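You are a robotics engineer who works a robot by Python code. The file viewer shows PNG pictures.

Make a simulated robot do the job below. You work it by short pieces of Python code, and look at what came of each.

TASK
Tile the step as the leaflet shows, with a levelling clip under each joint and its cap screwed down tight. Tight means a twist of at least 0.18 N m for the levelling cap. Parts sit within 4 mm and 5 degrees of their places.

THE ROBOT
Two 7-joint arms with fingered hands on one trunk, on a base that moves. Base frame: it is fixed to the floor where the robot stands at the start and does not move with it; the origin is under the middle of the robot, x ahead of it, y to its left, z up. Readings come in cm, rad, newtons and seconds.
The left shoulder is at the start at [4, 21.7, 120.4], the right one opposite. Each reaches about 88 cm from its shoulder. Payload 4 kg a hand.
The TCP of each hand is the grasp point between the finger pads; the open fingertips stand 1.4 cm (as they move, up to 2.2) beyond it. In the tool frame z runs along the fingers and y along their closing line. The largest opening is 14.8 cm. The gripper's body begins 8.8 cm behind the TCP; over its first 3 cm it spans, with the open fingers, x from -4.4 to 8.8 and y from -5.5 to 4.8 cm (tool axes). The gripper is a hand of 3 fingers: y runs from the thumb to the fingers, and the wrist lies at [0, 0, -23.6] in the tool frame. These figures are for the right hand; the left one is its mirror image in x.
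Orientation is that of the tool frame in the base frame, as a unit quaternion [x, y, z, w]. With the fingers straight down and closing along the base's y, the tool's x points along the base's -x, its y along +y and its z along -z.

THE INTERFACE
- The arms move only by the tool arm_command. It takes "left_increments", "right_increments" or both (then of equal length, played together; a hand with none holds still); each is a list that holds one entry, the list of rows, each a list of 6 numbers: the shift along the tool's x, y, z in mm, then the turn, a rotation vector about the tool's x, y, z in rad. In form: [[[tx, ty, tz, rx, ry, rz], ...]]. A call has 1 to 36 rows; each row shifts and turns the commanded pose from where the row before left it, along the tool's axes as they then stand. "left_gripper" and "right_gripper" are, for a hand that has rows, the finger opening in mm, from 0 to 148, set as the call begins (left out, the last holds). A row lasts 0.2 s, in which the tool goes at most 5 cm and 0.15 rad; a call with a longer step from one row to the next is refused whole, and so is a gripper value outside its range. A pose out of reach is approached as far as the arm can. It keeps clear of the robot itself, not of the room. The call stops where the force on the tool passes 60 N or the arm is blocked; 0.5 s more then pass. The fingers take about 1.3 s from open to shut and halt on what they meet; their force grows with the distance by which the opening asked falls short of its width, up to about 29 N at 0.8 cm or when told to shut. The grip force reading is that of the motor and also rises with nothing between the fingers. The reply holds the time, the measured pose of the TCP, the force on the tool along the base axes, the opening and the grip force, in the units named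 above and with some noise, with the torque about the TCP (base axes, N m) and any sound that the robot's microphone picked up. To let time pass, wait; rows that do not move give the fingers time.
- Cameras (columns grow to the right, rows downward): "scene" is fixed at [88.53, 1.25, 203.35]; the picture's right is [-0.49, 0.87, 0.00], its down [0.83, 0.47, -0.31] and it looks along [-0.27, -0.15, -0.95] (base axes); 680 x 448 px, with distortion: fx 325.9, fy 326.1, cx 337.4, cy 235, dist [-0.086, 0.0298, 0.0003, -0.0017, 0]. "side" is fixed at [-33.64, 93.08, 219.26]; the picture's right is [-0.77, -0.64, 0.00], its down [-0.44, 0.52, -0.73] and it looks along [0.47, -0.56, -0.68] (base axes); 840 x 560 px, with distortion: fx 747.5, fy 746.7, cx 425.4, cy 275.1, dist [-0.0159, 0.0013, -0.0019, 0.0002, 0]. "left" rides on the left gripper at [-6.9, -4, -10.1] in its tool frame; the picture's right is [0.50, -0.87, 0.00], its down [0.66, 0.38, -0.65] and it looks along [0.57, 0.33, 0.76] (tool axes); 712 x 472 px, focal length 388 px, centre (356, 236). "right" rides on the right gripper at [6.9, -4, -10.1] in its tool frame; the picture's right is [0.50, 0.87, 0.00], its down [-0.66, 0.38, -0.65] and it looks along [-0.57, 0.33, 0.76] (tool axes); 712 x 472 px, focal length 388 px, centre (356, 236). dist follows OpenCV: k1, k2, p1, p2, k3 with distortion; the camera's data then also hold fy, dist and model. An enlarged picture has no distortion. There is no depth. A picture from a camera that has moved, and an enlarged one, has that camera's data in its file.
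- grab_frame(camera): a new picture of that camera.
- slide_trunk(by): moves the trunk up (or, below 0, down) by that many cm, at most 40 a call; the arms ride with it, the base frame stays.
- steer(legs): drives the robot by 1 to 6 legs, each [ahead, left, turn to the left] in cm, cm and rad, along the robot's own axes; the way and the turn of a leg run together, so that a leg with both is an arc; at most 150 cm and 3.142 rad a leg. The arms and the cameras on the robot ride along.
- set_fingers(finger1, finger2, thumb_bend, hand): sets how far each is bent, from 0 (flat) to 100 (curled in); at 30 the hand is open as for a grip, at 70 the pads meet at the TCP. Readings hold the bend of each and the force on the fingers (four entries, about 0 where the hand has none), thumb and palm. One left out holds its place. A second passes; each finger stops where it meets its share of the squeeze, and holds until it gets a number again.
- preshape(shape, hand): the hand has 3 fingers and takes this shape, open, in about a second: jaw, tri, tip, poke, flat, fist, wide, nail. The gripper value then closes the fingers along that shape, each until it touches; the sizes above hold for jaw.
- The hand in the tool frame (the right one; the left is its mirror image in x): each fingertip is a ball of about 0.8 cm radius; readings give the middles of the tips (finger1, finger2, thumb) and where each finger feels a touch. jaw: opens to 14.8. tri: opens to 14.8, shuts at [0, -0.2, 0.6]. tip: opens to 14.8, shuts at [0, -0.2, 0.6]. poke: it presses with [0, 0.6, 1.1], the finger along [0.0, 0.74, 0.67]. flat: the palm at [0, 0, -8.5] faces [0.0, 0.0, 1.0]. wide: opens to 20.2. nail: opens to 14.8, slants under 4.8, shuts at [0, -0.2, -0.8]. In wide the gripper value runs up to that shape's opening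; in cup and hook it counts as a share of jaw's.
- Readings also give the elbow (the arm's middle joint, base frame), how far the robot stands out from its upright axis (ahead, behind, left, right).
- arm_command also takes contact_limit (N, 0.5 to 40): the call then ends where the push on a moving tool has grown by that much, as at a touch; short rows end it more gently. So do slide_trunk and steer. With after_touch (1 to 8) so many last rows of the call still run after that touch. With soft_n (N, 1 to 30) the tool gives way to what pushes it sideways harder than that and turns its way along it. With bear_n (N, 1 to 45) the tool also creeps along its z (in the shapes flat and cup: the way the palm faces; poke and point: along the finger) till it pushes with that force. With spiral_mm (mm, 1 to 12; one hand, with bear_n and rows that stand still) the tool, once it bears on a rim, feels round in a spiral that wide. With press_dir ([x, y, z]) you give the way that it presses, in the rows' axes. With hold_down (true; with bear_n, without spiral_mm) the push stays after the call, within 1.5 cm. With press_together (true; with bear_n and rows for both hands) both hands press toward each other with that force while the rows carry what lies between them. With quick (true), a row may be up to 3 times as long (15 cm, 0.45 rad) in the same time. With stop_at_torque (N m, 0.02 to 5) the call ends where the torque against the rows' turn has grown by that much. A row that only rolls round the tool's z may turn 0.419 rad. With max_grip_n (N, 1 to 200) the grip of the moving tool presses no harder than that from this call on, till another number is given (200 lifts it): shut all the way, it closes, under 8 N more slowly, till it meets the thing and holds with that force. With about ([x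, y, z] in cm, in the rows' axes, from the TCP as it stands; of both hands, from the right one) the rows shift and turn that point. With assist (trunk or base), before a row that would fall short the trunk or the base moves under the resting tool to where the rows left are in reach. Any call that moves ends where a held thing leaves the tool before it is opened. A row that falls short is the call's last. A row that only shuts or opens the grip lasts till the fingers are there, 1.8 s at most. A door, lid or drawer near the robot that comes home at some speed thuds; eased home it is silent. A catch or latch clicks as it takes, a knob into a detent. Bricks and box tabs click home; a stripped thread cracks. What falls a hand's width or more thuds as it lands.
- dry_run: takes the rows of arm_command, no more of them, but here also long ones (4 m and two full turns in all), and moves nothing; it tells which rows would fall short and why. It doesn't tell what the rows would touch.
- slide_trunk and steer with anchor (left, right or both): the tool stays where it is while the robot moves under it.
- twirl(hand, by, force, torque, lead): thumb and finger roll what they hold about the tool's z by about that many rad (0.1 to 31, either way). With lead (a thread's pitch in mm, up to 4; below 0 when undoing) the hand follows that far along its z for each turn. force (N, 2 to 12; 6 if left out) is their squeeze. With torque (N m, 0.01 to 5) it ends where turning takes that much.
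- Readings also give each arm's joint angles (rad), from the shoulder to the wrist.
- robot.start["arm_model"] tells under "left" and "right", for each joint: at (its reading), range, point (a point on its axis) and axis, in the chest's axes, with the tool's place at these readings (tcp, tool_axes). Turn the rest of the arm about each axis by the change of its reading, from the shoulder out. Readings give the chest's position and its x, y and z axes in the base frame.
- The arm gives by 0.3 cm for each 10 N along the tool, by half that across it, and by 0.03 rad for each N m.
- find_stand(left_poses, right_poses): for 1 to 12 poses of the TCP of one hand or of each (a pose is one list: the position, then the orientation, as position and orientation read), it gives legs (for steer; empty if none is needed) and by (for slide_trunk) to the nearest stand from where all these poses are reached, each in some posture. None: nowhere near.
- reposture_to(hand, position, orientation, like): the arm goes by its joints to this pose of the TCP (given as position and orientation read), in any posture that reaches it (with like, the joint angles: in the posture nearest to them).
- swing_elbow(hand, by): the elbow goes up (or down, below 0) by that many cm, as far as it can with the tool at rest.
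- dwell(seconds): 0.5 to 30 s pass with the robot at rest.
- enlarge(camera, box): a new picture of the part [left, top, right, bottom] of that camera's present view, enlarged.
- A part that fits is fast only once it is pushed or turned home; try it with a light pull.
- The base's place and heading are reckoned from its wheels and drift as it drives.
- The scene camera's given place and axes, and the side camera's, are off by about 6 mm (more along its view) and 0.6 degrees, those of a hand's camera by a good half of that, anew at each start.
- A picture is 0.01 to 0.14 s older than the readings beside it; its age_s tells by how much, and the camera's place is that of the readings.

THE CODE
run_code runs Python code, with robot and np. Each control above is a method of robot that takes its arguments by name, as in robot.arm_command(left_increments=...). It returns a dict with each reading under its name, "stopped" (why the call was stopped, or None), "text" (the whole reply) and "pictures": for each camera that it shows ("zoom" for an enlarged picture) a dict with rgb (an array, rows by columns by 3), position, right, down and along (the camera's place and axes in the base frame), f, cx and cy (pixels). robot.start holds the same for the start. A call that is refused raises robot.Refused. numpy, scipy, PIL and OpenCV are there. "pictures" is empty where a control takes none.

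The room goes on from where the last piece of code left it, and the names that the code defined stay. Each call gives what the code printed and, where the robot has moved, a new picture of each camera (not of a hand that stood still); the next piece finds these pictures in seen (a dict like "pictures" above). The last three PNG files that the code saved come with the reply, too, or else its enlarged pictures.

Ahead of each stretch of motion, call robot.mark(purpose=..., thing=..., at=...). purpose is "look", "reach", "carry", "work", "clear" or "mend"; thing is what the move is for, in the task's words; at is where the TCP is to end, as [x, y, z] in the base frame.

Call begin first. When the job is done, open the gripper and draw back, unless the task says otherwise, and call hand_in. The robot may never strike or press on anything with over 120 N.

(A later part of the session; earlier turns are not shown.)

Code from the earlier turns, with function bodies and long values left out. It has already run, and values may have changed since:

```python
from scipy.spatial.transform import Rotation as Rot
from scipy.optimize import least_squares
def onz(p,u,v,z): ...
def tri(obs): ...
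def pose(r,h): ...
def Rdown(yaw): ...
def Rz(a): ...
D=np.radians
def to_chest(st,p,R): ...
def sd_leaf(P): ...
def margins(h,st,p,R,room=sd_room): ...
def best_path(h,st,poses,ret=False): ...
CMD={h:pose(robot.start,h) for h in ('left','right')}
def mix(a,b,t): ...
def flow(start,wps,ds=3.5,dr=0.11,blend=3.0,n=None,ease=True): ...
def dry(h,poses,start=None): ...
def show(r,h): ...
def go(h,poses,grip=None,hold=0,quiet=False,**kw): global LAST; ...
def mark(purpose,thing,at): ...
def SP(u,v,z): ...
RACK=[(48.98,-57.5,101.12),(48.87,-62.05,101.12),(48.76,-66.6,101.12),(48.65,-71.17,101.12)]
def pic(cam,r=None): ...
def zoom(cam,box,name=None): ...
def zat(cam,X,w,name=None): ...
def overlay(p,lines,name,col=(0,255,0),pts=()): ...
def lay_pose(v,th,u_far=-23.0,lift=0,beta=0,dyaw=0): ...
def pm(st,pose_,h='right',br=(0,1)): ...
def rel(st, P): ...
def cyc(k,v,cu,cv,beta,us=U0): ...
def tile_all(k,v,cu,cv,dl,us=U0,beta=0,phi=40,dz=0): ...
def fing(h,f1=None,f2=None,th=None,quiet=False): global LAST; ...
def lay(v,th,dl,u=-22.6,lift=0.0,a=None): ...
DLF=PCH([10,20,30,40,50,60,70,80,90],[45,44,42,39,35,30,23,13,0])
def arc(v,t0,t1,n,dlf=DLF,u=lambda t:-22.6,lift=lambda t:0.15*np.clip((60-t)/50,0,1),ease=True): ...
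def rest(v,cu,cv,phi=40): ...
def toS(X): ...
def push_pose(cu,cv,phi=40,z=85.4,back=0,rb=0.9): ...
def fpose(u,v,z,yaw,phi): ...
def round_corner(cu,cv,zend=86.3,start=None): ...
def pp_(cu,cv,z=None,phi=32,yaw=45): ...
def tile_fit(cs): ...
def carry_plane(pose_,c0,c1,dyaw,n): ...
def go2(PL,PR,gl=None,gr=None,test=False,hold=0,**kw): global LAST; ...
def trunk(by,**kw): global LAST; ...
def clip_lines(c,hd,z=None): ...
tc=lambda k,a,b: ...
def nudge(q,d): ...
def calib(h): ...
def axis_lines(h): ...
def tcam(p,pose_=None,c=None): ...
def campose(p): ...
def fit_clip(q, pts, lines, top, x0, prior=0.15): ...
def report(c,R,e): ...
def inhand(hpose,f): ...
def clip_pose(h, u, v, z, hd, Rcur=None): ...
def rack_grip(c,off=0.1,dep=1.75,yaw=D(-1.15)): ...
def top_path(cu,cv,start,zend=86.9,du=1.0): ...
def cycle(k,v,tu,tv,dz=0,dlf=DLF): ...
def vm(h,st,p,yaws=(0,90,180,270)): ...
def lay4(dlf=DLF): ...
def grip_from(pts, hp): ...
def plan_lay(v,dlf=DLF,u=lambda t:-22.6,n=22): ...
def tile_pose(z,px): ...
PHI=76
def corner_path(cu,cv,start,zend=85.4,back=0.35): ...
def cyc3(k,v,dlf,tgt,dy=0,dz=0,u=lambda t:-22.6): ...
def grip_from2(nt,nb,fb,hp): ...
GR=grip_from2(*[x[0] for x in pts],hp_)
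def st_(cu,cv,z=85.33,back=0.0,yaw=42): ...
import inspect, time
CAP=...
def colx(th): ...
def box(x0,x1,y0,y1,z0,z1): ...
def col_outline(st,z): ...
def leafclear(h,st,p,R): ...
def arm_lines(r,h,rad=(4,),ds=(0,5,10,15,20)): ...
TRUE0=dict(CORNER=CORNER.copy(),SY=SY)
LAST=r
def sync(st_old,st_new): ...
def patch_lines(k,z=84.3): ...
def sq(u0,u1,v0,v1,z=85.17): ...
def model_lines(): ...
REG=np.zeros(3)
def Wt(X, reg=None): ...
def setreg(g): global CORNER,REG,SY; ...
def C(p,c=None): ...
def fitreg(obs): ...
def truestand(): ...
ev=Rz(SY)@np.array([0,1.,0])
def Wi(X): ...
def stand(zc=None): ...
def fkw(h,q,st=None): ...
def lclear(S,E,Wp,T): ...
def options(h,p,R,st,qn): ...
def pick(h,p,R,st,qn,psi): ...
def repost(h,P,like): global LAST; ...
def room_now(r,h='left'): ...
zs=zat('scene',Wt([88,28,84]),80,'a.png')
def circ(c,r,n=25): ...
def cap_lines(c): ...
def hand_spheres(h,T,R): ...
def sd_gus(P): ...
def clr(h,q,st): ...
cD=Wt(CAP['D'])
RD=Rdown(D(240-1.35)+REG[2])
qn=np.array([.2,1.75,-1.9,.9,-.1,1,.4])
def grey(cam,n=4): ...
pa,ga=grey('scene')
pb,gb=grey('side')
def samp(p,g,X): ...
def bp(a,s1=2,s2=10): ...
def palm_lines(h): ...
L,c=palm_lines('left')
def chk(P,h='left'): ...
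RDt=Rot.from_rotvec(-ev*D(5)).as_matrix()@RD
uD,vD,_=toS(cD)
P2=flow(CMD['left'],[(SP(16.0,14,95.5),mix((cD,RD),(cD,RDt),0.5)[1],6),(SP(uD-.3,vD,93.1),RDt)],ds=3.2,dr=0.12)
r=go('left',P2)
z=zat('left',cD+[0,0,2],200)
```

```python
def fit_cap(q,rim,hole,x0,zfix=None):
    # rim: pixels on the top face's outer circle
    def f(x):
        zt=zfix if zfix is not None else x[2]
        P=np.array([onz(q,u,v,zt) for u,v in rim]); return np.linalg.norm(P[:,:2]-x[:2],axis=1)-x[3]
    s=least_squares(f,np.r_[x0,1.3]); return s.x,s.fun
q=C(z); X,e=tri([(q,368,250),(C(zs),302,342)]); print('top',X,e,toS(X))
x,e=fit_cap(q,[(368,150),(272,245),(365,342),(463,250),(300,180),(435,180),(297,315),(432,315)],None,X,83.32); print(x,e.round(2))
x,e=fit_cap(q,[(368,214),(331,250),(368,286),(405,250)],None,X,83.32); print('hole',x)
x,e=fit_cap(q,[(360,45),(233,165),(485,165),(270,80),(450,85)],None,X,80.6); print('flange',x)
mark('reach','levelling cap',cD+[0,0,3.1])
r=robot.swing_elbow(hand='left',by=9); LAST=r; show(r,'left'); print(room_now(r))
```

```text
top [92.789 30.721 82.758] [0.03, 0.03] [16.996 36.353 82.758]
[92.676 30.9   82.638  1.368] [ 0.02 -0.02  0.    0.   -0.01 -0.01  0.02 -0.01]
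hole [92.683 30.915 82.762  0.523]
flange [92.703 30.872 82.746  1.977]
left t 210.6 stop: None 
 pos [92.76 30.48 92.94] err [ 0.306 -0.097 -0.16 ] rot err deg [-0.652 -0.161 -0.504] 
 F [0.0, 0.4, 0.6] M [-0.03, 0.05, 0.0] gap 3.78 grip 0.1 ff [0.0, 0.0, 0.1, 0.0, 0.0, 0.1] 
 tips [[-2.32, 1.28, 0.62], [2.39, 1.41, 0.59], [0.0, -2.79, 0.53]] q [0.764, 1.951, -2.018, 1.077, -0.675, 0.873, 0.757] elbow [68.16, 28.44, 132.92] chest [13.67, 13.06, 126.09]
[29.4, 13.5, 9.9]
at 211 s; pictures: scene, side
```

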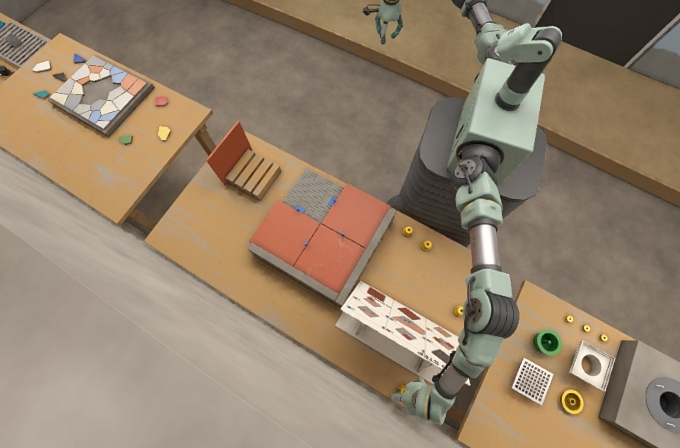

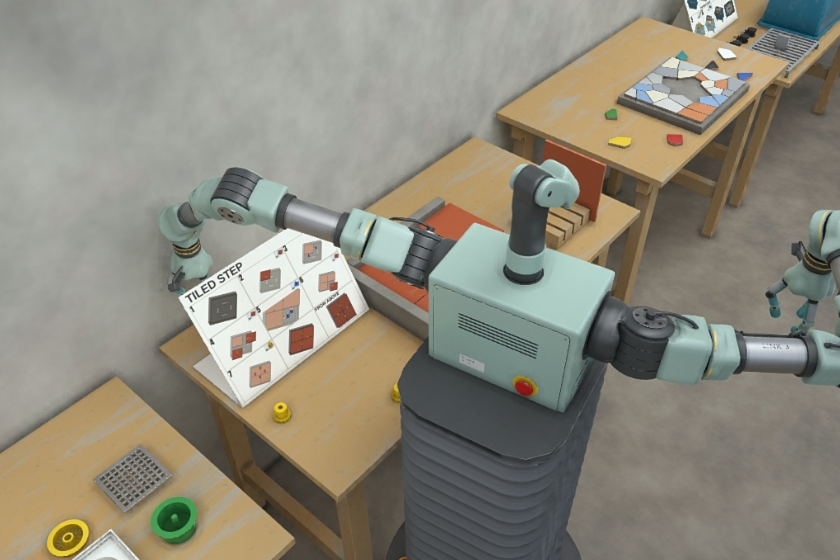

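```python
zh=z; qh=C(zh)
r=trunk(-6.8); print(room_now(r),r['left_wrist_force'],r['left_position'],r['left_elbow'])
z=zat('left',cD+[0,0,2],220); overlay(z,cap_lines([92.7,30.9,80]),'a.png')
zd=zat('side',Wt([86,28,106]),140,'b.png')
```

```text
left err [ 0.116 -0.207 -0.15 ]
right err [0.434 0.004 0.29 ]
None [13.62, 13.05, 118.73]
[23.5, 8.0, 9.1] [0.9, 0.2, 0.3] [92.57, 30.37, 86.15] [68.25, 28.24, 126.19]
at 212 s; pictures: scene, right, left, side, a.png, b.png
```

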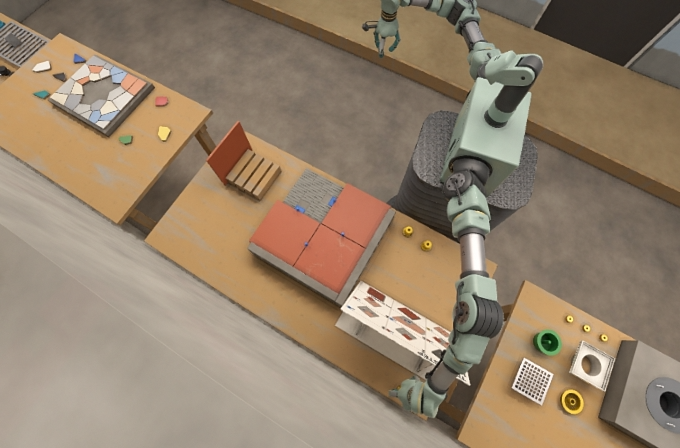

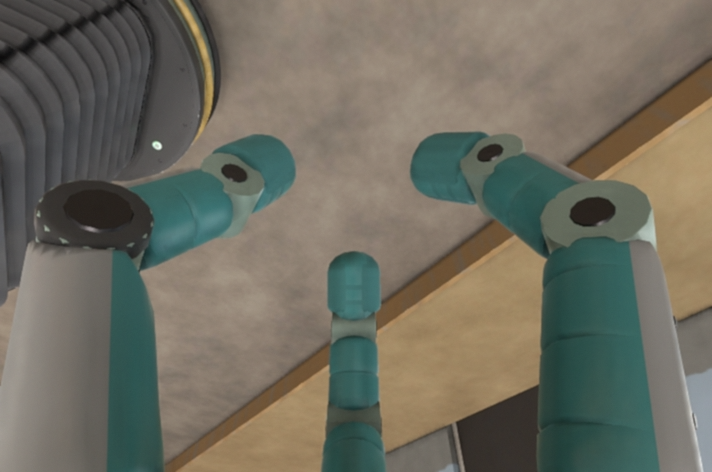

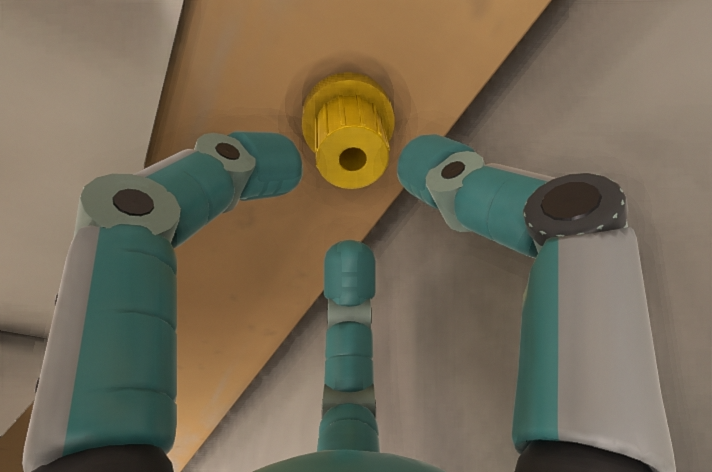

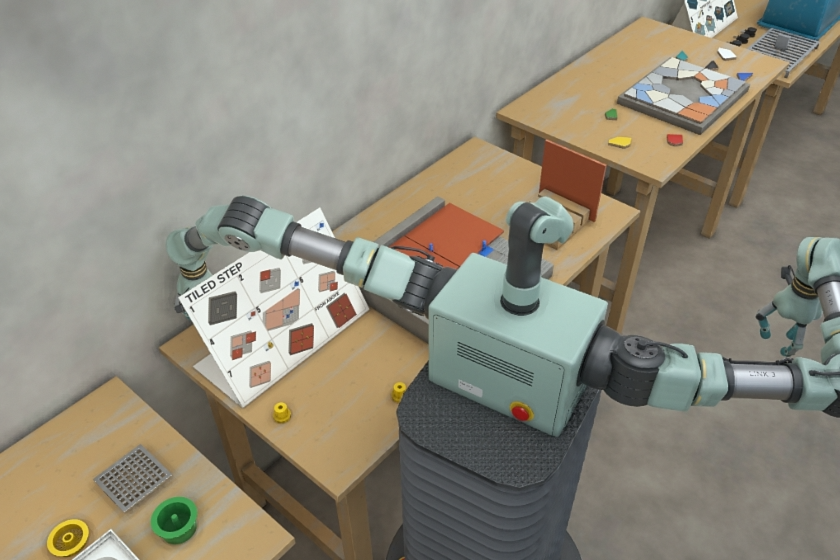

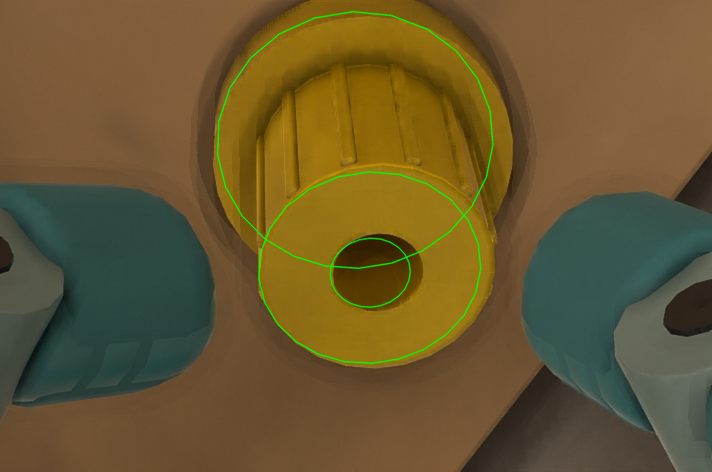

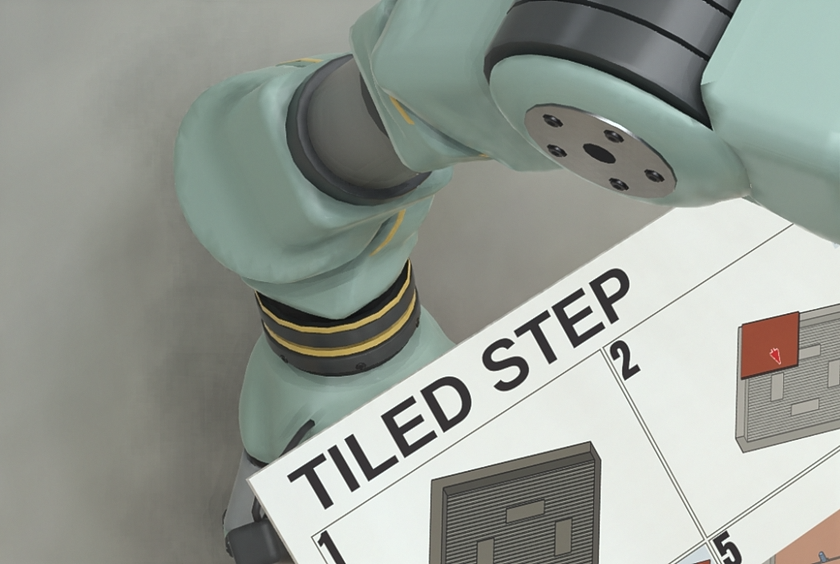

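```python
hp=CMD['left']; q=tcam(z,hp); qh2=tcam(zh,(hp[0]+[0,0,6.8],hp[1]))
X,e=tri([(q,377,272),(qh2,368,250)]); print('top',X,e)
for zt in (83.0,83.3):
    print(zt,fit_cap(q,[(378,165),(260,275),(372,367),(494,265)],None,X,zt)[0],fit_cap(qh2,[(368,150),(272,245),(365,342),(463,250)],None,X,zt)[0])
print('flange',fit_cap(q,[(365,10),(214,160),(513,150),(250,55),(480,60)],None,X,80.6)[0])
```

```text
top [92.745 30.936 83.075] [0.0, 0.0]
83.0 [92.784 30.896 83.044  1.434] [92.768 30.902 82.824  1.413]
83.3 [92.67  31.051 83.074  1.402] [92.694 31.004 83.075  1.392]
flange [92.637 31.107 84.037  2.02 ]
at 212 s; pictures: none, as the robot has not moved
```

```python
p,R=CMD['left']; g=np.array([92.55,31.02,83.1])
mark('reach','levelling cap',g)
r=go('left',[(np.r_[(p+(g-p)*0.7)[:2],85.3],R),(g+[0,0,1.2],R),(g+[0,0,0.4],R),(g,R)],contact_limit=3); print(room_now(r))
za=zoom('left',[206,50,506,250],'a.png')
if not r['stopped']:
    r=go('left',[],grip=0,hold=3,max_grip_n=10); z=zoom('left',[206,50,506,250],'b.png')
```

```text
left t 214.6 stop: None 
 pos [92.71 30.82 82.82] err [ 0.16 -0.2  -0.28] rot err deg [-0.507 -0.079 -0.608] 
 F [0.7, -0.6, 1.5] M [0.0, 0.02, 0.03] gap 3.78 grip 0.0 ff [0.1, 0.0, 0.0, 0.0, 0.1, 0.1] 
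 tips [[-2.32, 1.28, 0.62], [2.39, 1.41, 0.59], [0.0, -2.79, 0.53]] q [0.846, 1.892, -2.155, 1.026, -0.588, 0.834, 0.709] elbow [68.89, 28.05, 123.55] chest [13.63, 13.05, 118.74]
  left joints allow a turn about the tool's z of : [3.84, -2.793]
[21.0, 5.7, 9.0]
left t 216.0 stop: None 
 pos [92.72 30.84 82.83] err [ 0.17 -0.18 -0.27] rot err deg [-0.512 -0.08  -0.498] 
 F [-0.1, -0.2, -0.8] M [-0.04, 0.02, 0.04] gap 2.37 grip 9.9 ff [9.5, 9.1, 0.0, 0.0, 9.2, 0.0] 
 tips [[-1.57, 0.99, 0.52], [1.63, 0.91, 0.55], [0.08, -1.86, 0.52]] q [0.846, 1.892, -2.155, 1.026, -0.588, 0.834, 0.71] elbow [68.89, 28.05, 123.55] chest [13.63, 13.05, 118.74]
  left_mean force : [0.03, -0.01, 0.29]
  left_touch : [[-1.16, 0.64, 0.53], [1.14, 0.61, 0.54], [-0.05, -1.31, 0.46]]
  right_mean force : [-0.04, -0.02, 0.23]
  left joints allow a turn about the tool's z of : [3.84, -2.793]
at 216 s; pictures: scene, left, side, a.png, b.png
```

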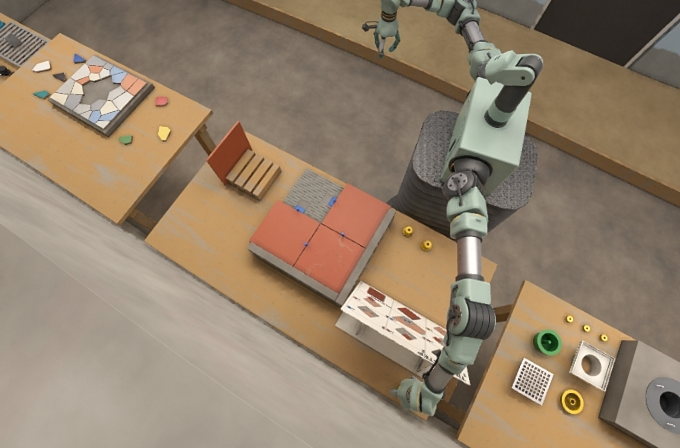

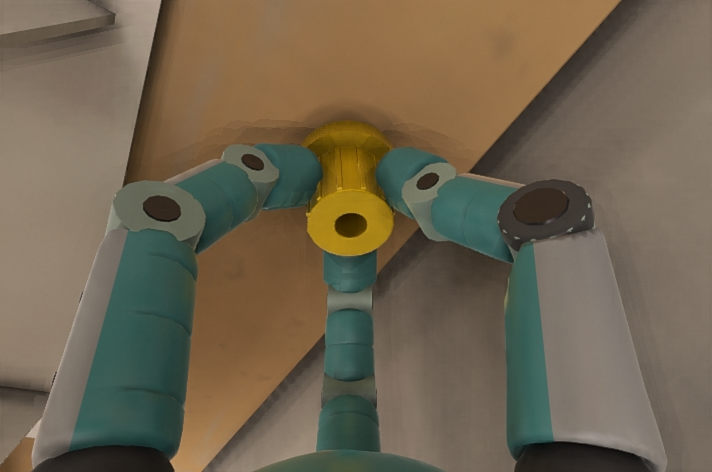

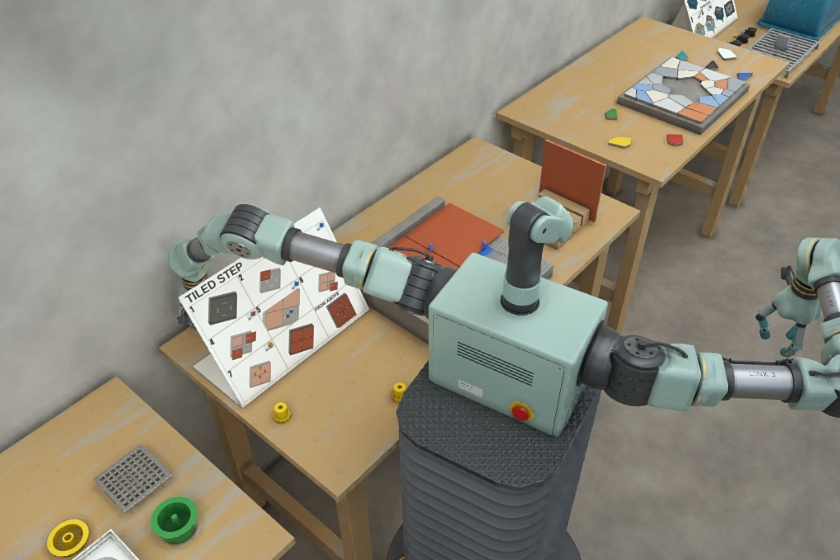

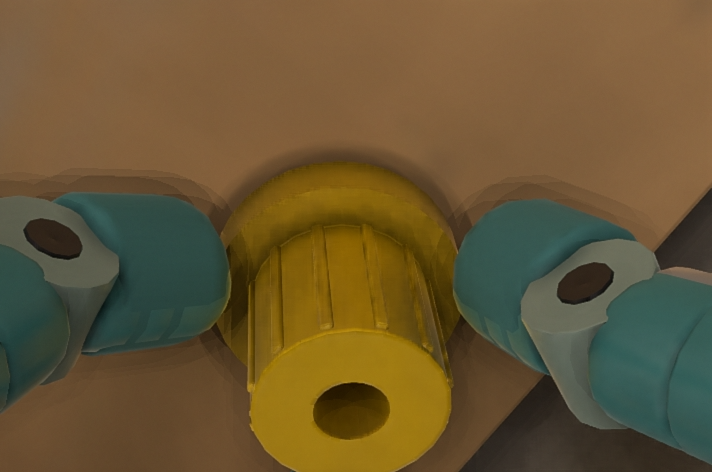

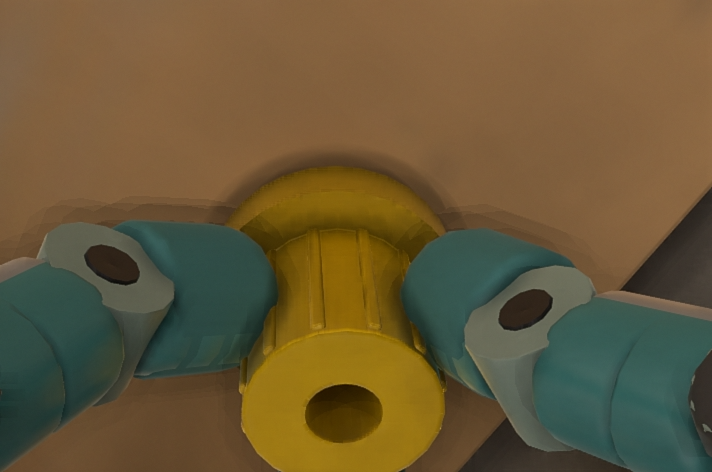

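```python
st=stand(127.0); p,R=CMD['left']; qc=np.array(LAST['left_joint angles'])
def r2w(X,st): return Rz(st[2])@np.array(X,float)+[st[0],st[1],0]
for top,psa in (([91.5,30.5,112],160),([84,28,113],160),([76,24,113],160)):
    qa=pick('left',np.array(top,float),R,st,qc,psa)[1]
    for tg,psb in (([28,50,113],105),):
        Tg=r2w(tg,st); Rg=Rdown(D(200)); qb=pick('left',Tg,Rg,st,np.array([1.5,1.3,-1.6,1.8,-2,1.8,1.]),psb)[1]; print(top,qa.round(2),Tg.round(0),qb.round(2))
        for t in np.linspace(0,1,7): print('  ',clr('left',qa+(qb-qa)*t,st))
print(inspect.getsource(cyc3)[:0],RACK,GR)
```

```text
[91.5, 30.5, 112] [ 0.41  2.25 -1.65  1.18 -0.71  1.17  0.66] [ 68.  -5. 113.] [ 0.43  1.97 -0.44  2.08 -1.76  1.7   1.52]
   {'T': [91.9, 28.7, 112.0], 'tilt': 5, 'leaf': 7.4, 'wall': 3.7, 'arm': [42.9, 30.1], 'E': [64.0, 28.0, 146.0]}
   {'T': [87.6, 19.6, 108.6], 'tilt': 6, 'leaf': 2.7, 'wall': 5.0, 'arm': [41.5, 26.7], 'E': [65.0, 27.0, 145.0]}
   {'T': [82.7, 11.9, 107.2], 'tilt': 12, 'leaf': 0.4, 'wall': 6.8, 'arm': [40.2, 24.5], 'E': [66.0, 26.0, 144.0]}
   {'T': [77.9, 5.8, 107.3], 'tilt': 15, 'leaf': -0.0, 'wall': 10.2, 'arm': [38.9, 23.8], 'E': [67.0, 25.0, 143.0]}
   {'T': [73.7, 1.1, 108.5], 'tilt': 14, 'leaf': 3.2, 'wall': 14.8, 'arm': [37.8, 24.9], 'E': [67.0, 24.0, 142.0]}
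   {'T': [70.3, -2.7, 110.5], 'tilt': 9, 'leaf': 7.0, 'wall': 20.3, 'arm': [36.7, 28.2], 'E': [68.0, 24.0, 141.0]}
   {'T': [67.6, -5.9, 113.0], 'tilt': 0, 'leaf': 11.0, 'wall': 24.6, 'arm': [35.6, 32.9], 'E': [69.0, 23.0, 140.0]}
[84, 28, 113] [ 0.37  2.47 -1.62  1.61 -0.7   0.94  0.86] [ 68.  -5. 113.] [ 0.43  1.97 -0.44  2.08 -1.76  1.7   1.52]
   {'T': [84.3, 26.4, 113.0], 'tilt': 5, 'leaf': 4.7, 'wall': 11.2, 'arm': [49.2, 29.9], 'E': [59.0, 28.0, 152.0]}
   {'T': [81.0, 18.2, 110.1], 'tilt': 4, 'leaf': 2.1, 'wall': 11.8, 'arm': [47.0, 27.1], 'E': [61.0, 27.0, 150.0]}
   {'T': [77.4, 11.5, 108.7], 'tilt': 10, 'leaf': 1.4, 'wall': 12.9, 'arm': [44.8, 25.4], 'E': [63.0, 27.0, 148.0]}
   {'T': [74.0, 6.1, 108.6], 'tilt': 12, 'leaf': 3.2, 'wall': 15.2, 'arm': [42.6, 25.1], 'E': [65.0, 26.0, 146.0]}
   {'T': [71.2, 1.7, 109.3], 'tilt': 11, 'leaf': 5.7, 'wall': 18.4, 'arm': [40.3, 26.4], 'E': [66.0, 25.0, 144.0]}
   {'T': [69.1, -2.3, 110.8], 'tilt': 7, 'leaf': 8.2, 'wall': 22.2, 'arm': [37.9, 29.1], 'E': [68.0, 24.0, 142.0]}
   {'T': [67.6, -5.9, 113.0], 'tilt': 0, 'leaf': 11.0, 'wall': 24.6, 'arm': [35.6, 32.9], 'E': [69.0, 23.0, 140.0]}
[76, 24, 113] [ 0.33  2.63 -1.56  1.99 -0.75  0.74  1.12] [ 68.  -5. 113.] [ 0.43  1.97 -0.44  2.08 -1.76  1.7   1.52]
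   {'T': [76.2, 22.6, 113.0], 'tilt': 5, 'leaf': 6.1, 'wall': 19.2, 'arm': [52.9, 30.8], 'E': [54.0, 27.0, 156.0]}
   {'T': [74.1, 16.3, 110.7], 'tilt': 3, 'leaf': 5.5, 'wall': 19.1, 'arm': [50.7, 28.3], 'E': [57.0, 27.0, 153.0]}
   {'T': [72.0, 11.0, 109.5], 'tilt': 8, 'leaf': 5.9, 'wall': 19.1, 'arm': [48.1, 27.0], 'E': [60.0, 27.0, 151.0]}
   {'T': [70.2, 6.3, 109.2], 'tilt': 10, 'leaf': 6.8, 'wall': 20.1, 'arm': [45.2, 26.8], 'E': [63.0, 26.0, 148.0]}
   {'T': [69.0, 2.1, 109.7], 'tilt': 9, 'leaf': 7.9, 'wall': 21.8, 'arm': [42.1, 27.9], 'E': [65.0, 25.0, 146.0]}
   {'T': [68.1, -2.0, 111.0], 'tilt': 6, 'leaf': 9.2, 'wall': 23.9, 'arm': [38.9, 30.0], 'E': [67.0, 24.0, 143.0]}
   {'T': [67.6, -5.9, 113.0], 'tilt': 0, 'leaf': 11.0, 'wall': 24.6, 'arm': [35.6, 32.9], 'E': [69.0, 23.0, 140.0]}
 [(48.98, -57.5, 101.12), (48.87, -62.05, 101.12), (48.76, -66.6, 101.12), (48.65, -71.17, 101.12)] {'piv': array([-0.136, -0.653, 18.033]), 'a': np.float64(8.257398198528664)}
at 216 s; pictures: none, as the robot has not moved
```

```python
print([round(float(DLF(t)),1) for t in range(0,91,10)],PHI)
REG_S=REG.copy(); setreg([0,0,0])
def sched(d0,t1=80):
    dlf=lambda t: d0*np.clip((t1-t)/(t1-10),0,1)
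    return dlf
def ufun(dlf,u0=-22.4): return lambda t: u0-9.95*np.sin(D(dlf(t)))*0.95
def cyc4(dlf,v=-32.6,n=8):
    g=rack_grip(RACK[3]); u=ufun(dlf)
    P=[(np.array([47.,-58,106]),g[1]),(g[0]+[0,0,4.5],g[1]),g,(g[0]+[0,1.5,6],g[1])]
    a=lay(v,10,float(dlf(10)),u=u(10),lift=2.6); P+=[mix(P[-1],a,0.5),a,lay(v,10,float(dlf(10)),u=u(10))]+arc(v,10,90,n,dlf=dlf,ease=False,u=u)
    Q=corner_path(-32.5,v,P[-1]); P+=Q[3::2]+[Q[-1],st_(-30.1,-30)]
    return P
STEM={'PF':(-9.9,-19.9),'PL':(-20.1,-10.15),'PR':(-20.0,-30.35),'PN':(-30.45,-19.93)}
t0=time.time(); res=[]
for st in [(1,-7,0),(5,-7,0),(8,-7,0),(5,-5,-10),(5,-9,10),(5,-4,-20)]:
    s=(st[0],st[1],D(st[2]),127)
    o=[round(float(best_path('right',s,cyc4(sched(d0)))),2) for d0 in (0,25,45)]
    print(st,o,round(time.time()-t0,1))
setreg(REG_S)
```

```text
[44.7, 45.0, 44.0, 42.0, 39.0, 35.0, 30.0, 23.0, 13.0, -0.0] 76
(1, -7, 0) [-0.28, -0.21, -0.07] 1.3
(5, -7, 0) [-0.28, -0.28, -0.03] 2.4
(8, -7, 0) [-0.28, -0.17, -0.09] 3.6
(5, -5, -10) [-0.28, -0.28, -0.1] 4.7
(5, -9, 10) [-0.29, -0.21, -0.11] 5.8
(5, -4, -20) [-9.0, -9.0, -9.0] 5.9
at 216 s; pictures: none, as the robot has not moved
```

```python
setreg([0,0,0])
for st in [(0,0,0),(1,-7,0),(5,-7,0),(5,-9,10),(5,-5,-8)]:
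    s=(st[0],st[1],D(st[2]),127); P=cyc4(DLF)
    if st==(0,0,0): P=P[4:]
    V,o=best_path('right',s,P,ret=True); print(st,round(float(V),2))
    if st==(5,-7,0) and o is not None:
        for row,Pp in zip(o,P): print('   ',row[:7].round(2),round(row[7],2),row[8:].round(0),Pp[0].round(1))
setreg(REG_S)
```

```text
(0, 0, 0) 0.4
(1, -7, 0) -0.07
(5, -7, 0) -0.0
    [ 2.04  0.07  2.08  1.66 -1.72 -1.24  0.47] 0.47 [ 42. -34. 142.] [ 47. -58. 106.]
    [ 1.62  0.35  1.63  1.09 -1.06 -1.85  0.74] 0.74 [ 42. -44. 128.] [ 48.7 -71.1 103.9]
    [ 1.3   0.37  1.31  1.08 -0.4  -2.19  0.98] 0.67 [ 41. -45. 119.] [ 48.7 -71.1  99.4]
    [ 1.6   0.3   1.55  1.16 -0.96 -1.95  0.76] 0.7 [ 43. -42. 128.] [ 48.7 -69.6 105.4]
    [ 2.05 -0.    2.11  1.76 -1.67 -1.2   0.81] 0.4 [ 42. -31. 142.] [ 46.7 -54.7 105.2]
    [ 2.25 -0.27  2.41  2.13 -1.69 -0.92  1.19] 0.14 [ 38. -21. 148.] [ 44.7 -39.8 105. ]
    [ 2.19 -0.25  2.43  2.13 -1.61 -0.88  1.12] 0.14 [ 39. -21. 146.] [ 44.7 -39.8 102.4]
    [ 2.01 -0.24  2.14  2.23 -1.16 -1.35  0.88] 0.16 [ 42. -22. 141.] [ 42.5 -41.9 102. ]
    [ 1.7  -0.17  1.86  2.3  -0.69 -2.03  0.98] 0.22 [ 45. -25. 131.] [ 40.4 -43.8 101. ]
    [ 1.99  0.21  2.2   2.32 -0.92 -1.58  0.47] 0.19 [ 42. -39. 140.] [ 38.3 -45.2  99.4]
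    [ 2.45  0.86  2.41  2.32 -1.18 -0.86 -0.11] 0.16 [ 25. -57. 143.] [ 36.4 -46.   97.4]
    [ 2.38  1.08  2.39  2.29 -1.14 -1.06 -0.19] 0.17 [ 21. -62. 137.] [ 34.7 -46.1  95. ]
    [ 2.56  1.42  2.28  2.25 -1.17 -1.06 -0.36] 0.27 [ 12. -65. 129.] [ 33.4 -45.1  92.3]
    [ 2.68  1.74  2.18  2.19 -1.12 -1.22 -0.5 ] 0.29 [  6. -64. 119.] [ 33.  -42.6  89.4]
    [ 2.75  2.12  2.17  2.07 -1.08 -1.41 -0.62] 0.22 [  2. -58. 107.] [ 34.2 -38.8  86.3]
    [ 2.7   2.05  2.09  2.11 -1.1  -1.51 -0.55] 0.27 [  2. -60. 109.] [ 30.5 -39.2  86.9]
    [ 2.65  1.8   2.07  2.11 -1.24 -1.4  -0.37] 0.32 [  5. -64. 117.] [ 29.2 -42.3  88.8]
    [ 2.94  1.59  1.83  2.14 -1.32 -1.17 -0.34] 0.03 [  9. -65. 123.] [ 30.5 -43.7  89.8]
    [ 2.35  1.4   2.5   2.19 -1.3  -0.91 -0.37] 0.06 [ 14. -65. 129.] [ 32.7 -44.   90.2]
    [ 1.8   0.7   2.57  2.21 -0.87 -1.54  0.04] -0.0 [ 36. -53. 131.] [ 34.8 -44.   90.2]
    [ 1.47  0.08  2.22  2.27 -0.3  -2.15  0.73] 0.25 [ 45. -34. 121.] [ 36.2 -43.2  89.3]
    [ 1.12 -0.29  1.74  2.26  0.07 -2.47  1.44] 0.02 [ 41. -21. 111.] [ 37.7 -42.5  88.5]
    [ 1.16 -0.36  1.79  2.21 -0.18 -2.16  1.28] 0.03 [ 41. -19. 113.] [ 38.5 -41.9  87. ]
    [ 1.16 -0.36  1.79  2.21 -0.18 -2.16  1.28] 0.03 [ 41. -19. 113.] [ 38.5 -41.9  87. ]
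    [ 1.36 -0.4   1.98  2.18 -0.42 -1.82  1.1 ] -0.0 [ 42. -17. 119.] [ 41.4 -39.   86.9]
(5, -9, 10) 0.08
(5, -5, -8) -0.1
at 216 s; pictures: none, as the robot has not moved
```

```python
def bp0(h,st,poses,ret=False):
    V=None; Qp=None; hist=[]
    for p,R in poses:
        m=margins(h,st,p,R)
        if m is None: return (-9,None) if ret else -9
        q,jm,cb,cr,E=m; sc=np.minimum(jm[0],np.minimum(cb,cr+1)/12); Q=q[0]; sc=np.where((Q[:,4]<0)&(Q[:,2]<0.6),sc,-9)
        if V is None: V=sc; bk=None
        else:
            ok=np.abs(Q[:,None]-Qp[None]).max(-1)<0.9; T=np.where(ok,V[None],-9); bk=T.argmax(1); V=np.minimum(sc,T.max(1))
        Qp=Q; hist.append((Q,bk,sc,E))
    if not ret: return V.max()
    i=V.argmax(); o=[]
    for Q,bk,sc,E in hist[::-1]:
        o.append(np.r_[Q[i],sc[i],E[i]]); i=bk[i] if bk is not None else 0
    return V.max(),np.array(o[::-1])
setreg([0,0,0])
P=cyc4(DLF); res=[]
for x in (-4,-1,2,5):
    for y in (-3,-5,-7,-9):
        for th in (-10,0,10,20):
            for zc in (121,127,132):
                res.append((round(float(bp0('right',(x,y,D(th),zc),P)),2),x,y,th,zc))
res.sort(reverse=True); print(res[:20])
V,o=bp0('right',(res[0][1],res[0][2],D(res[0][3]),res[0][4]),P,ret=True)
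for row,Pp in zip(o,P): print('   ',row[:7].round(2),round(row[7],2),row[8:].round(0),Pp[0].round(1))
setreg(REG_S)
```

```text
[(0.32, 5, -5, -10, 132), (0.31, 5, -5, -10, 127), (0.31, -1, -7, 0, 127), (0.28, 2, -5, 0, 132), (0.28, 2, -7, -10, 127), (0.26, 5, -7, -10, 127), (0.26, 2, -9, -10, 127), (0.22, 5, -7, -10, 132), (0.21, 5, -7, 0, 132), (0.21, -1, -9, 0, 127), (0.2, 5, -9, -10, 127), (0.2, 2, -7, -10, 132), (0.19, -4, -9, 0, 127), (0.18, 5, -3, -10, 127), (0.18, 2, -7, 0, 132), (0.18, 2, -7, -10, 121), (0.16, 5, -9, 0, 132), (0.15, 5, -7, -10, 121), (0.15, 2, -9, 0, 127), (0.14, -1, -7, 0, 132)]
    [ 1.6   1.08 -1.69  1.45 -2.1   1.78 -1.9 ] 0.76 [ 19. -61. 132.] [ 47. -58. 106.]
    [ 1.67  0.9  -2.09  0.73 -1.67  1.59 -2.43] 0.38 [ 25. -58. 133.] [ 48.7 -71.1 103.9]
    [ 1.6   0.85 -2.22  0.67 -1.46  1.44 -2.43] 0.32 [ 26. -57. 131.] [ 48.7 -71.1  99.4]
    [ 1.74  0.93 -2.14  0.85 -1.67  1.58 -2.34] 0.43 [ 24. -58. 135.] [ 48.7 -69.6 105.4]
    [ 1.35  1.07 -1.35  1.57 -2.29  1.93 -1.48] 0.57 [ 19. -61. 128.] [ 46.7 -54.7 105.2]
    [ 1.26  0.94 -1.25  1.96 -2.41  2.05 -0.64] 0.45 [ 23. -58. 126.] [ 44.7 -39.8 105. ]
    [ 1.8   0.89 -2.1   1.94 -1.95  1.37 -0.31] 0.47 [ 25. -58. 136.] [ 44.7 -39.8 102.4]
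    [ 1.59  1.14 -1.84  2.05 -2.06  1.35 -0.37] 0.46 [ 17. -61. 132.] [ 42.5 -41.9 102. ]
    [ 0.91  1.31 -1.12  2.11 -2.13  1.32 -0.49] 0.4 [  9. -63. 126.] [ 40.4 -43.8 101. ]
    [ 0.26  1.41 -0.58  2.13 -2.02  0.99 -0.49] 0.38 [  3. -63. 125.] [ 38.3 -45.2  99.4]
    [-0.46  1.49 -0.11  2.12 -1.86  0.48 -0.43] 0.39 [ -0. -63. 128.] [ 36.4 -46.   97.4]
    [-0.79  1.45  0.01  2.09 -1.66  0.07 -0.51] 0.36 [ -2. -62. 127.] [ 34.7 -46.1  95. ]
    [-0.74  1.07  0.03  2.04 -1.27  0.14 -1.16] 0.41 [-10. -57. 117.] [ 33.4 -45.1  92.3]
    [-0.69  0.7   0.03  1.97 -0.82  0.14 -1.85] 0.47 [-14. -47. 109.] [ 33.  -42.6  89.4]
    [-0.61  0.27  0.06  1.84 -0.41  0.26 -2.63] 0.37 [-14. -34. 101.] [ 34.2 -38.8  86.3]
    [-0.71  0.27  0.13  1.89 -0.61  0.33 -2.45] 0.44 [-17. -33. 103.] [ 30.5 -39.2  86.9]
    [-0.78  0.65  0.05  1.9  -0.23  0.35 -2.61] 0.37 [-17. -46. 109.] [ 29.2 -42.3  88.8]
    [-0.77  0.91  0.03  1.93 -0.51  0.29 -2.18] 0.39 [-13. -53. 114.] [ 30.5 -43.7  89.8]
    [-0.64  1.17 -0.11  1.97 -1.02  0.22 -1.49] 0.51 [ -7. -59. 118.] [ 32.7 -44.   90.2]
    [ 0.15  1.42 -0.98  1.99 -1.61  0.18 -0.7 ] 0.52 [  2. -63. 125.] [ 34.8 -44.   90.2]
    [ 0.85  1.36 -1.59  2.04 -2.21  0.52 -0.17] 0.47 [  7. -63. 125.] [ 36.2 -43.2  89.3]
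    [ 1.44  1.16 -2.2   2.02 -2.28  0.72  0.02] 0.37 [ 15. -62. 128.] [ 37.7 -42.5  88.5]
    [ 1.43  1.07 -2.2   1.97 -2.27  0.8   0.02] 0.37 [ 19. -61. 128.] [ 38.5 -41.9  87. ]
    [ 1.43  1.07 -2.2   1.97 -2.27  0.8   0.02] 0.37 [ 19. -61. 128.] [ 38.5 -41.9  87. ]
    [ 1.45  0.95 -2.22  1.93 -2.26  0.79  0.11] 0.35 [ 23. -59. 128.] [ 41.4 -39.   86.9]
at 216 s; pictures: none, as the robot has not moved
```

```python
def rel2(st,P):
    c=stand(); Q=Rz(c[2]); o=np.array([c[0],c[1],c[3]]); out=[]
    for p,R in P:
        pc,Rc=to_chest(st,p,R); out.append((Q@pc+o,Q@Rc))
    return out
setreg([0,0,0]); P4=cyc4(DLF,n=12); setreg(REG_S); print(len(P4))
CMD['right']=pose(LAST,'right')
def dtest(st,P): 
    t=dry('right',rel2((st[0],st[1],D(st[2]),st[3]),P)); return 'OK' if t.startswith('every') else t[:150]
for st in [(5,-5,-10,127),(2,-7,-10,127),(-1,-7,0,127),(2,-5,0,127),(2,-7,0,127),(5,-7,0,127),(4,-6,-5,127),(2,-6,-5,127),(7,-5,-10,127),(4,-7,-10,127),(4,-6,-5,123),(4,-6,-5,131)]:
    print(st,dtest(st,P4))
```

```text
29
(5, -5, -10, 127) OK
(2, -7, -10, 127) OK
(-1, -7, 0, 127) right hand would fall short: row 19 (row 19: the arm would meet the robot's body; short by 2.5 cm and 0.14 rad; another posture of the arm reaches the
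(2, -5, 0, 127) OK
(2, -7, 0, 127) right hand would fall short: row 19 (row 19: the arm would meet the robot's body; short by 0.8 cm and 0.035 rad; another posture of the arm reaches th
(5, -7, 0, 127) right hand would fall short: row 17, 18, 19, 20, 21, 22, 23, 25, 26, 27, 28, 29 (row 17: joint 2, 3 at its end (1 is at the shoulder); short by 2.4 cm
(4, -6, -5, 127) OK
(2, -6, -5, 127) OK
(7, -5, -10, 127) OK
(4, -7, -10, 127) OK
(4, -6, -5, 123) right hand would fall short: row 19 (row 19: the arm would meet the robot's body; short by 1.8 cm and 0.105 rad; another posture of the arm reaches th
(4, -6, -5, 131) right hand would fall short: row 19 (row 19: the arm would meet the robot's body; short by 0.6 cm and 0.035 rad; another posture of the arm reaches th
at 216 s; pictures: scene, side
```

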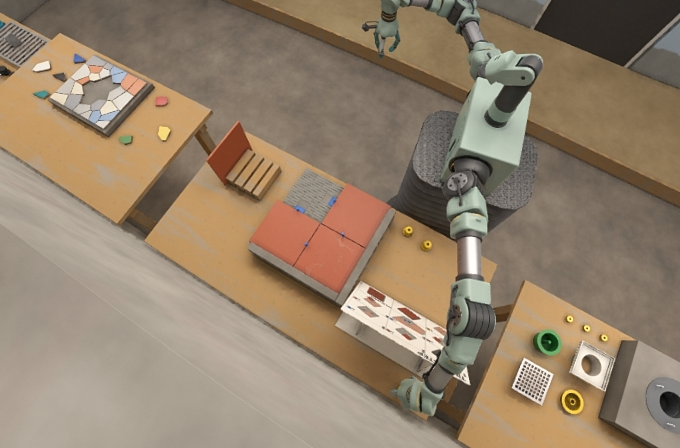

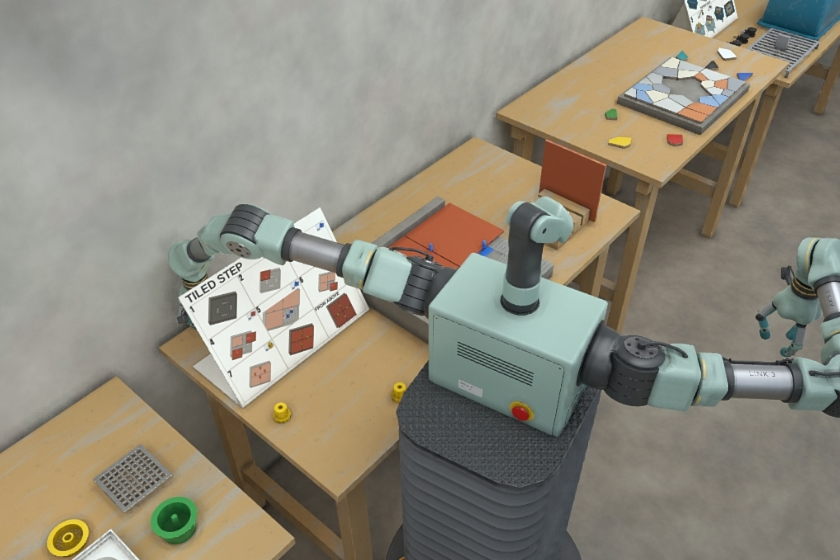

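```python
for st in [(5,-5,-12,127),(5,-5,-8,127),(4,-4,-10,127),(4,-4,-12,127),(6,-6,-10,127),(6,-4,-10,127),(4,-6,-10,127),(5,-5,-10,124),(5,-5,-10,130),(6,-5,-14,127)]:
    print(st,dtest(st,P4))
setreg([0,0,0])
for st in [(5,-5,-10,127),(5,-5,-10,120)]:
    s=(st[0],st[1],D(st[2]),st[3]); print(st)
    for h in ('left','right'):
        print(' ',h,{k:vm(h,s,CAP[k]+[0,0,2.9]) for k in 'ABC'},{k:(vm(h,s,SP(*STEM[k],88.2)),vm(h,s,SP(*STEM[k],91))) for k in STEM})
setreg(REG_S)
```

```text
(5, -5, -12, 127) OK
(5, -5, -8, 127) OK
(4, -4, -10, 127) OK
(4, -4, -12, 127) right hand would fall short: row 24, 25, 26, 27, 28, 29 (row 24: joint 3, 5 at its end (1 is at the shoulder); short by 0.5 cm and 0.052 rad; another 
(6, -6, -10, 127) OK
(6, -4, -10, 127) OK
(4, -6, -10, 127) OK
(5, -5, -10, 124) OK
(5, -5, -10, 130) OK
(6, -5, -14, 127) OK
(5, -5, -10, 127)
  left {'A': 0.33, 'B': 0.32, 'C': 1.03} {'PF': (-9, -9), 'PL': (0.48, 0.5), 'PR': (-9, -9), 'PN': (0.24, 0.25)}
  right {'A': 0.15, 'B': -0.08, 'C': -9} {'PF': (0.43, 0.49), 'PL': (0.63, 0.65), 'PR': (1.0, 0.99), 'PN': (0.59, 0.55)}
(5, -5, -10, 120)
  left {'A': 0.2, 'B': 0.19, 'C': 1.01} {'PF': (-9, -9), 'PL': (0.51, 0.51), 'PR': (-9, -9), 'PN': (0.26, 0.26)}
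  right {'A': 0.21, 'B': -0.03, 'C': -9} {'PF': (0.56, 0.59), 'PL': (0.66, 0.67), 'PR': (0.89, 0.82), 'PN': (0.5, 0.49)}
at 216 s; pictures: scene, side
```

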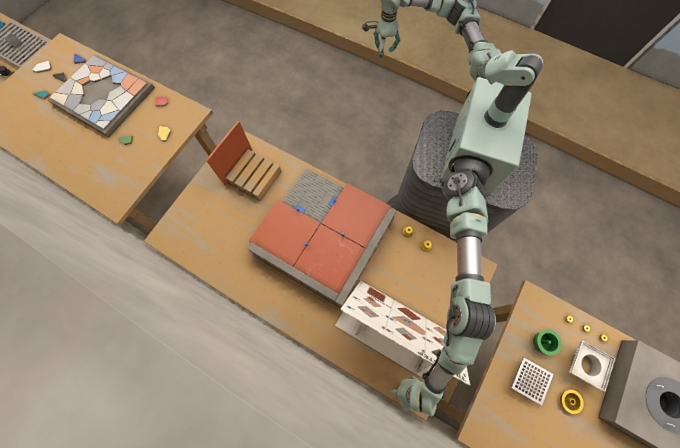

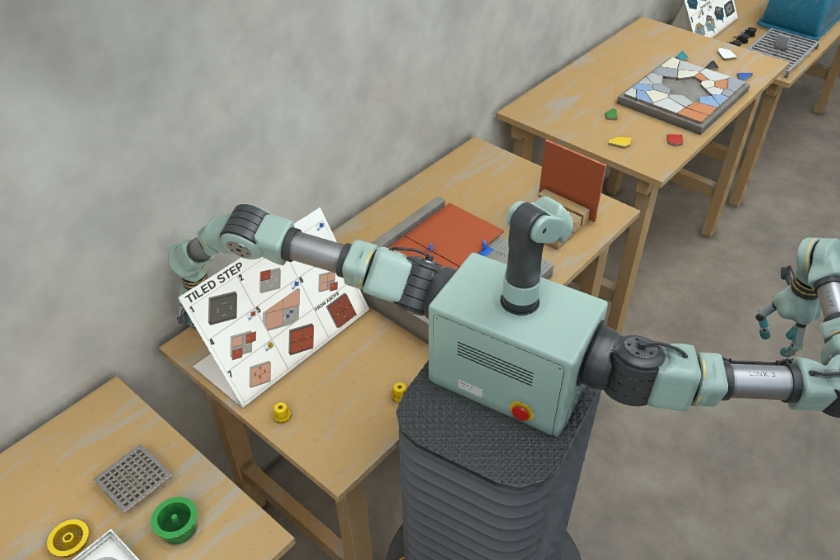

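```python
mark('carry','levelling cap',Wt([87,28,112.5]))
r=trunk(8.3); print(room_now(r),r['left_finger_gap'],r['left_finger forces'])
p,R=CMD['left']
P=flow(CMD['left'],[(p+[-1.2,0,17.5],R,3),(p+[-6.0,-0.5,22],R)],ds=3.8); print(chk(P).T,dry('left',P))
r=go('left',P); z=zoom('left',[226,90,476,256+20],'a.png')
```

```text
left err [ 0.24 -0.3  -0.06]
right err [-0.13 -0.08 -0.06]
None [13.66, 12.89, 127.02]
[28.1, 12.3, 9.8] 2.37 [9.5, 9.2, 0.1, 0.1, 9.0, 0.0]
[[4.3 3.5 3.7 3.1 4.7 5.1 5.4 5.7]
 [2.1 2.3 2.6 2.8 3.2 5.  6.9 7.9]] every row is in reach
left t 219.8 stop: None 
 pos [ 86.61  30.5  113.23] err [ 0.06 -0.02 -0.17] rot err deg [-0.32 -0.25 -0.49] 
 F [0.2, -0.6, -0.3] M [0.0, -0.02, -0.01] gap 2.39 grip 10.3 ff [9.7, 8.3, 0.0, 0.1, 9.5, 0.0] 
 tips [[-1.57, 0.9, 0.44], [1.63, 0.91, 0.55], [0.08, -1.86, 0.52]] q [0.452, 2.405, -1.663, 1.433, -0.744, 1.056, 0.754] elbow [59.53, 29.32, 149.55] chest [13.57, 13.0, 127.14]
  left_touch : [[-1.15, 0.65, 0.68], [1.04, 0.66, 0.43], [-0.09, -1.42, 0.51]]
  left joints allow a turn about the tool's z of : [4.014, -3.665]
at 220 s; pictures: scene, right, left, side, a.png
```

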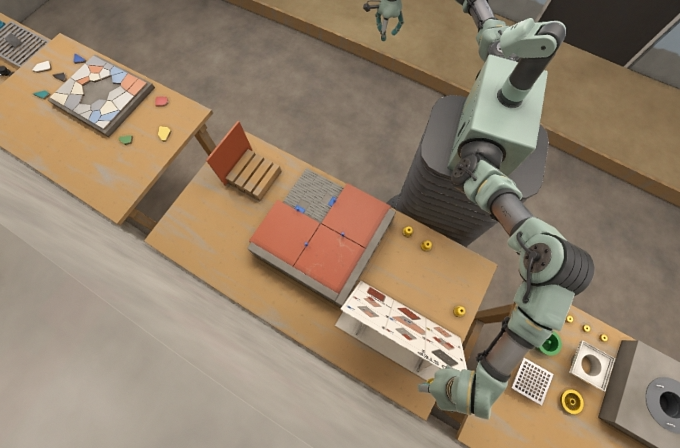

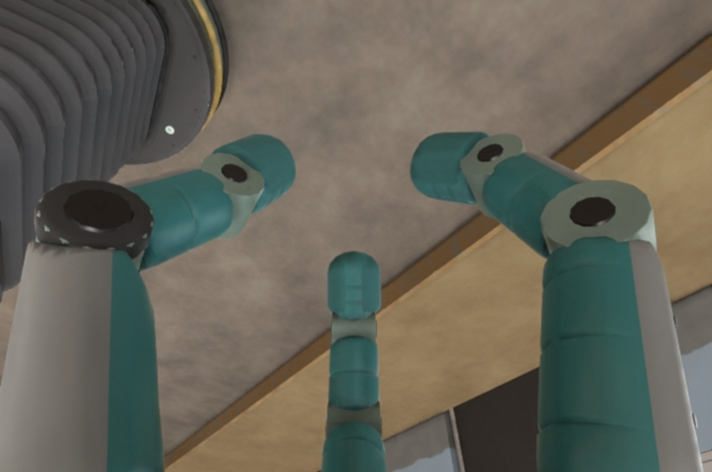

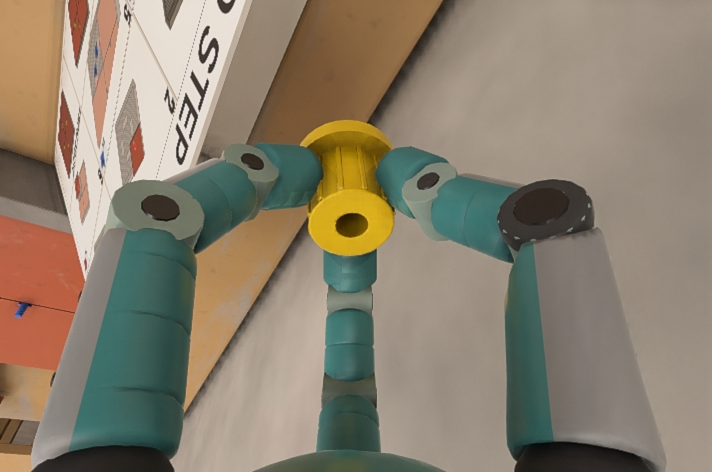

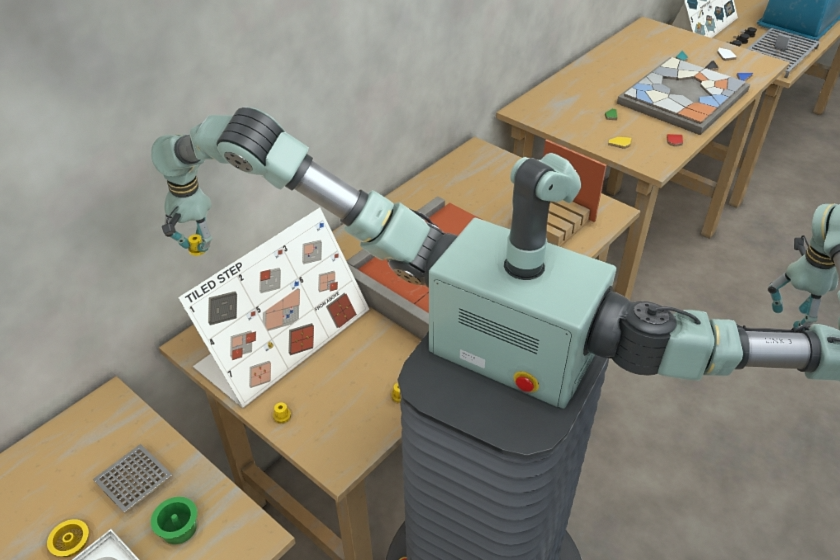

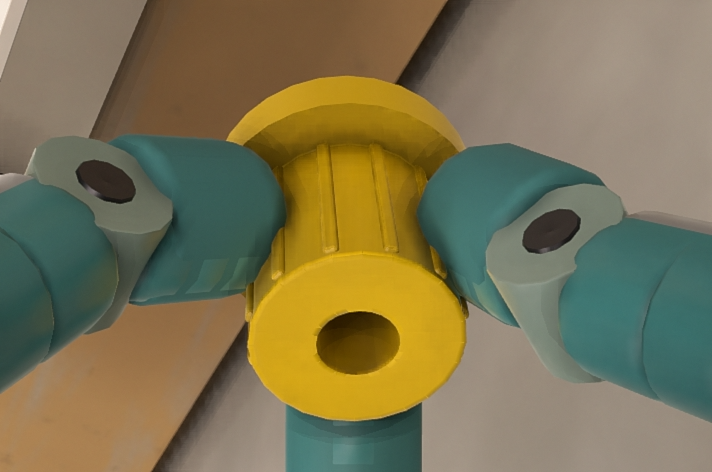

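```python
def arc_leg(frm,to):
    th=to[2]-frm[2]; d=Rz(-frm[2])[:2,:2]@(np.array(to[:2])-frm[:2]); k=np.sin(th/2)/(th/2) if abs(th)>1e-6 else 1
    a,b=Rz(-th/2)[:2,:2]@d/k; return [float(a),float(b),float(th)]
ts=truestand(); tgt=(5.3,-5.2,D(-9.5)); leg=arc_leg(np.array(ts),tgt); print(ts,leg)
CMD['right']=pose(LAST,'right'); st0=LAST['robot x, y, heading']
mark('reach','last tile',Wt(rack_grip(RACK[3])[0]))
r=robot.steer(legs=[leg]); LAST=r; print(r['stopped'],r['robot x, y, heading'],r['left_finger_gap'],r['chest position'])
sync(st0,r['robot x, y, heading']); ts=truestand(); print(ts[:2],np.degrees(ts[2]))
def rack_lines(k=3):
    c=np.array(RACK[k]); Q=Rz(D(-1.15)); L=[]
    for dy in (-.39,.39): L.append(Wt([c+Q@[a,dy,b] for a,b in ((-9.93,0),(9.93,0),(9.93,-19.85),(-9.93,-19.85),(-9.93,0))]))
    return L
pr=pic('right'); overlay(pr,rack_lines()+model_lines()+[sq(-38.1,0,-38.1,0,84.38)],'a.png')
```

```text
(np.float64(13.39218349989364), np.float64(13.44707293549872), np.float64(-1.4017129186899169)) [7.927433163037183, -20.179740342988175, 1.2359066397504557]
None [5.99, -6.05, -0.151] 2.29 [6.13, -5.8, 127.24]
left pred-meas [ 0.11 -0.15  0.14] [0.14 0.41 0.41]
right pred-meas [ 0.31 -0.25 -0.07] [ 0.11 -0.02 -0.04]
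(np.float64(5.447306566724478), np.float64(-5.672444069823268)) -10.067608646857643
at 223 s; pictures: scene, right, left, side, a.png
```

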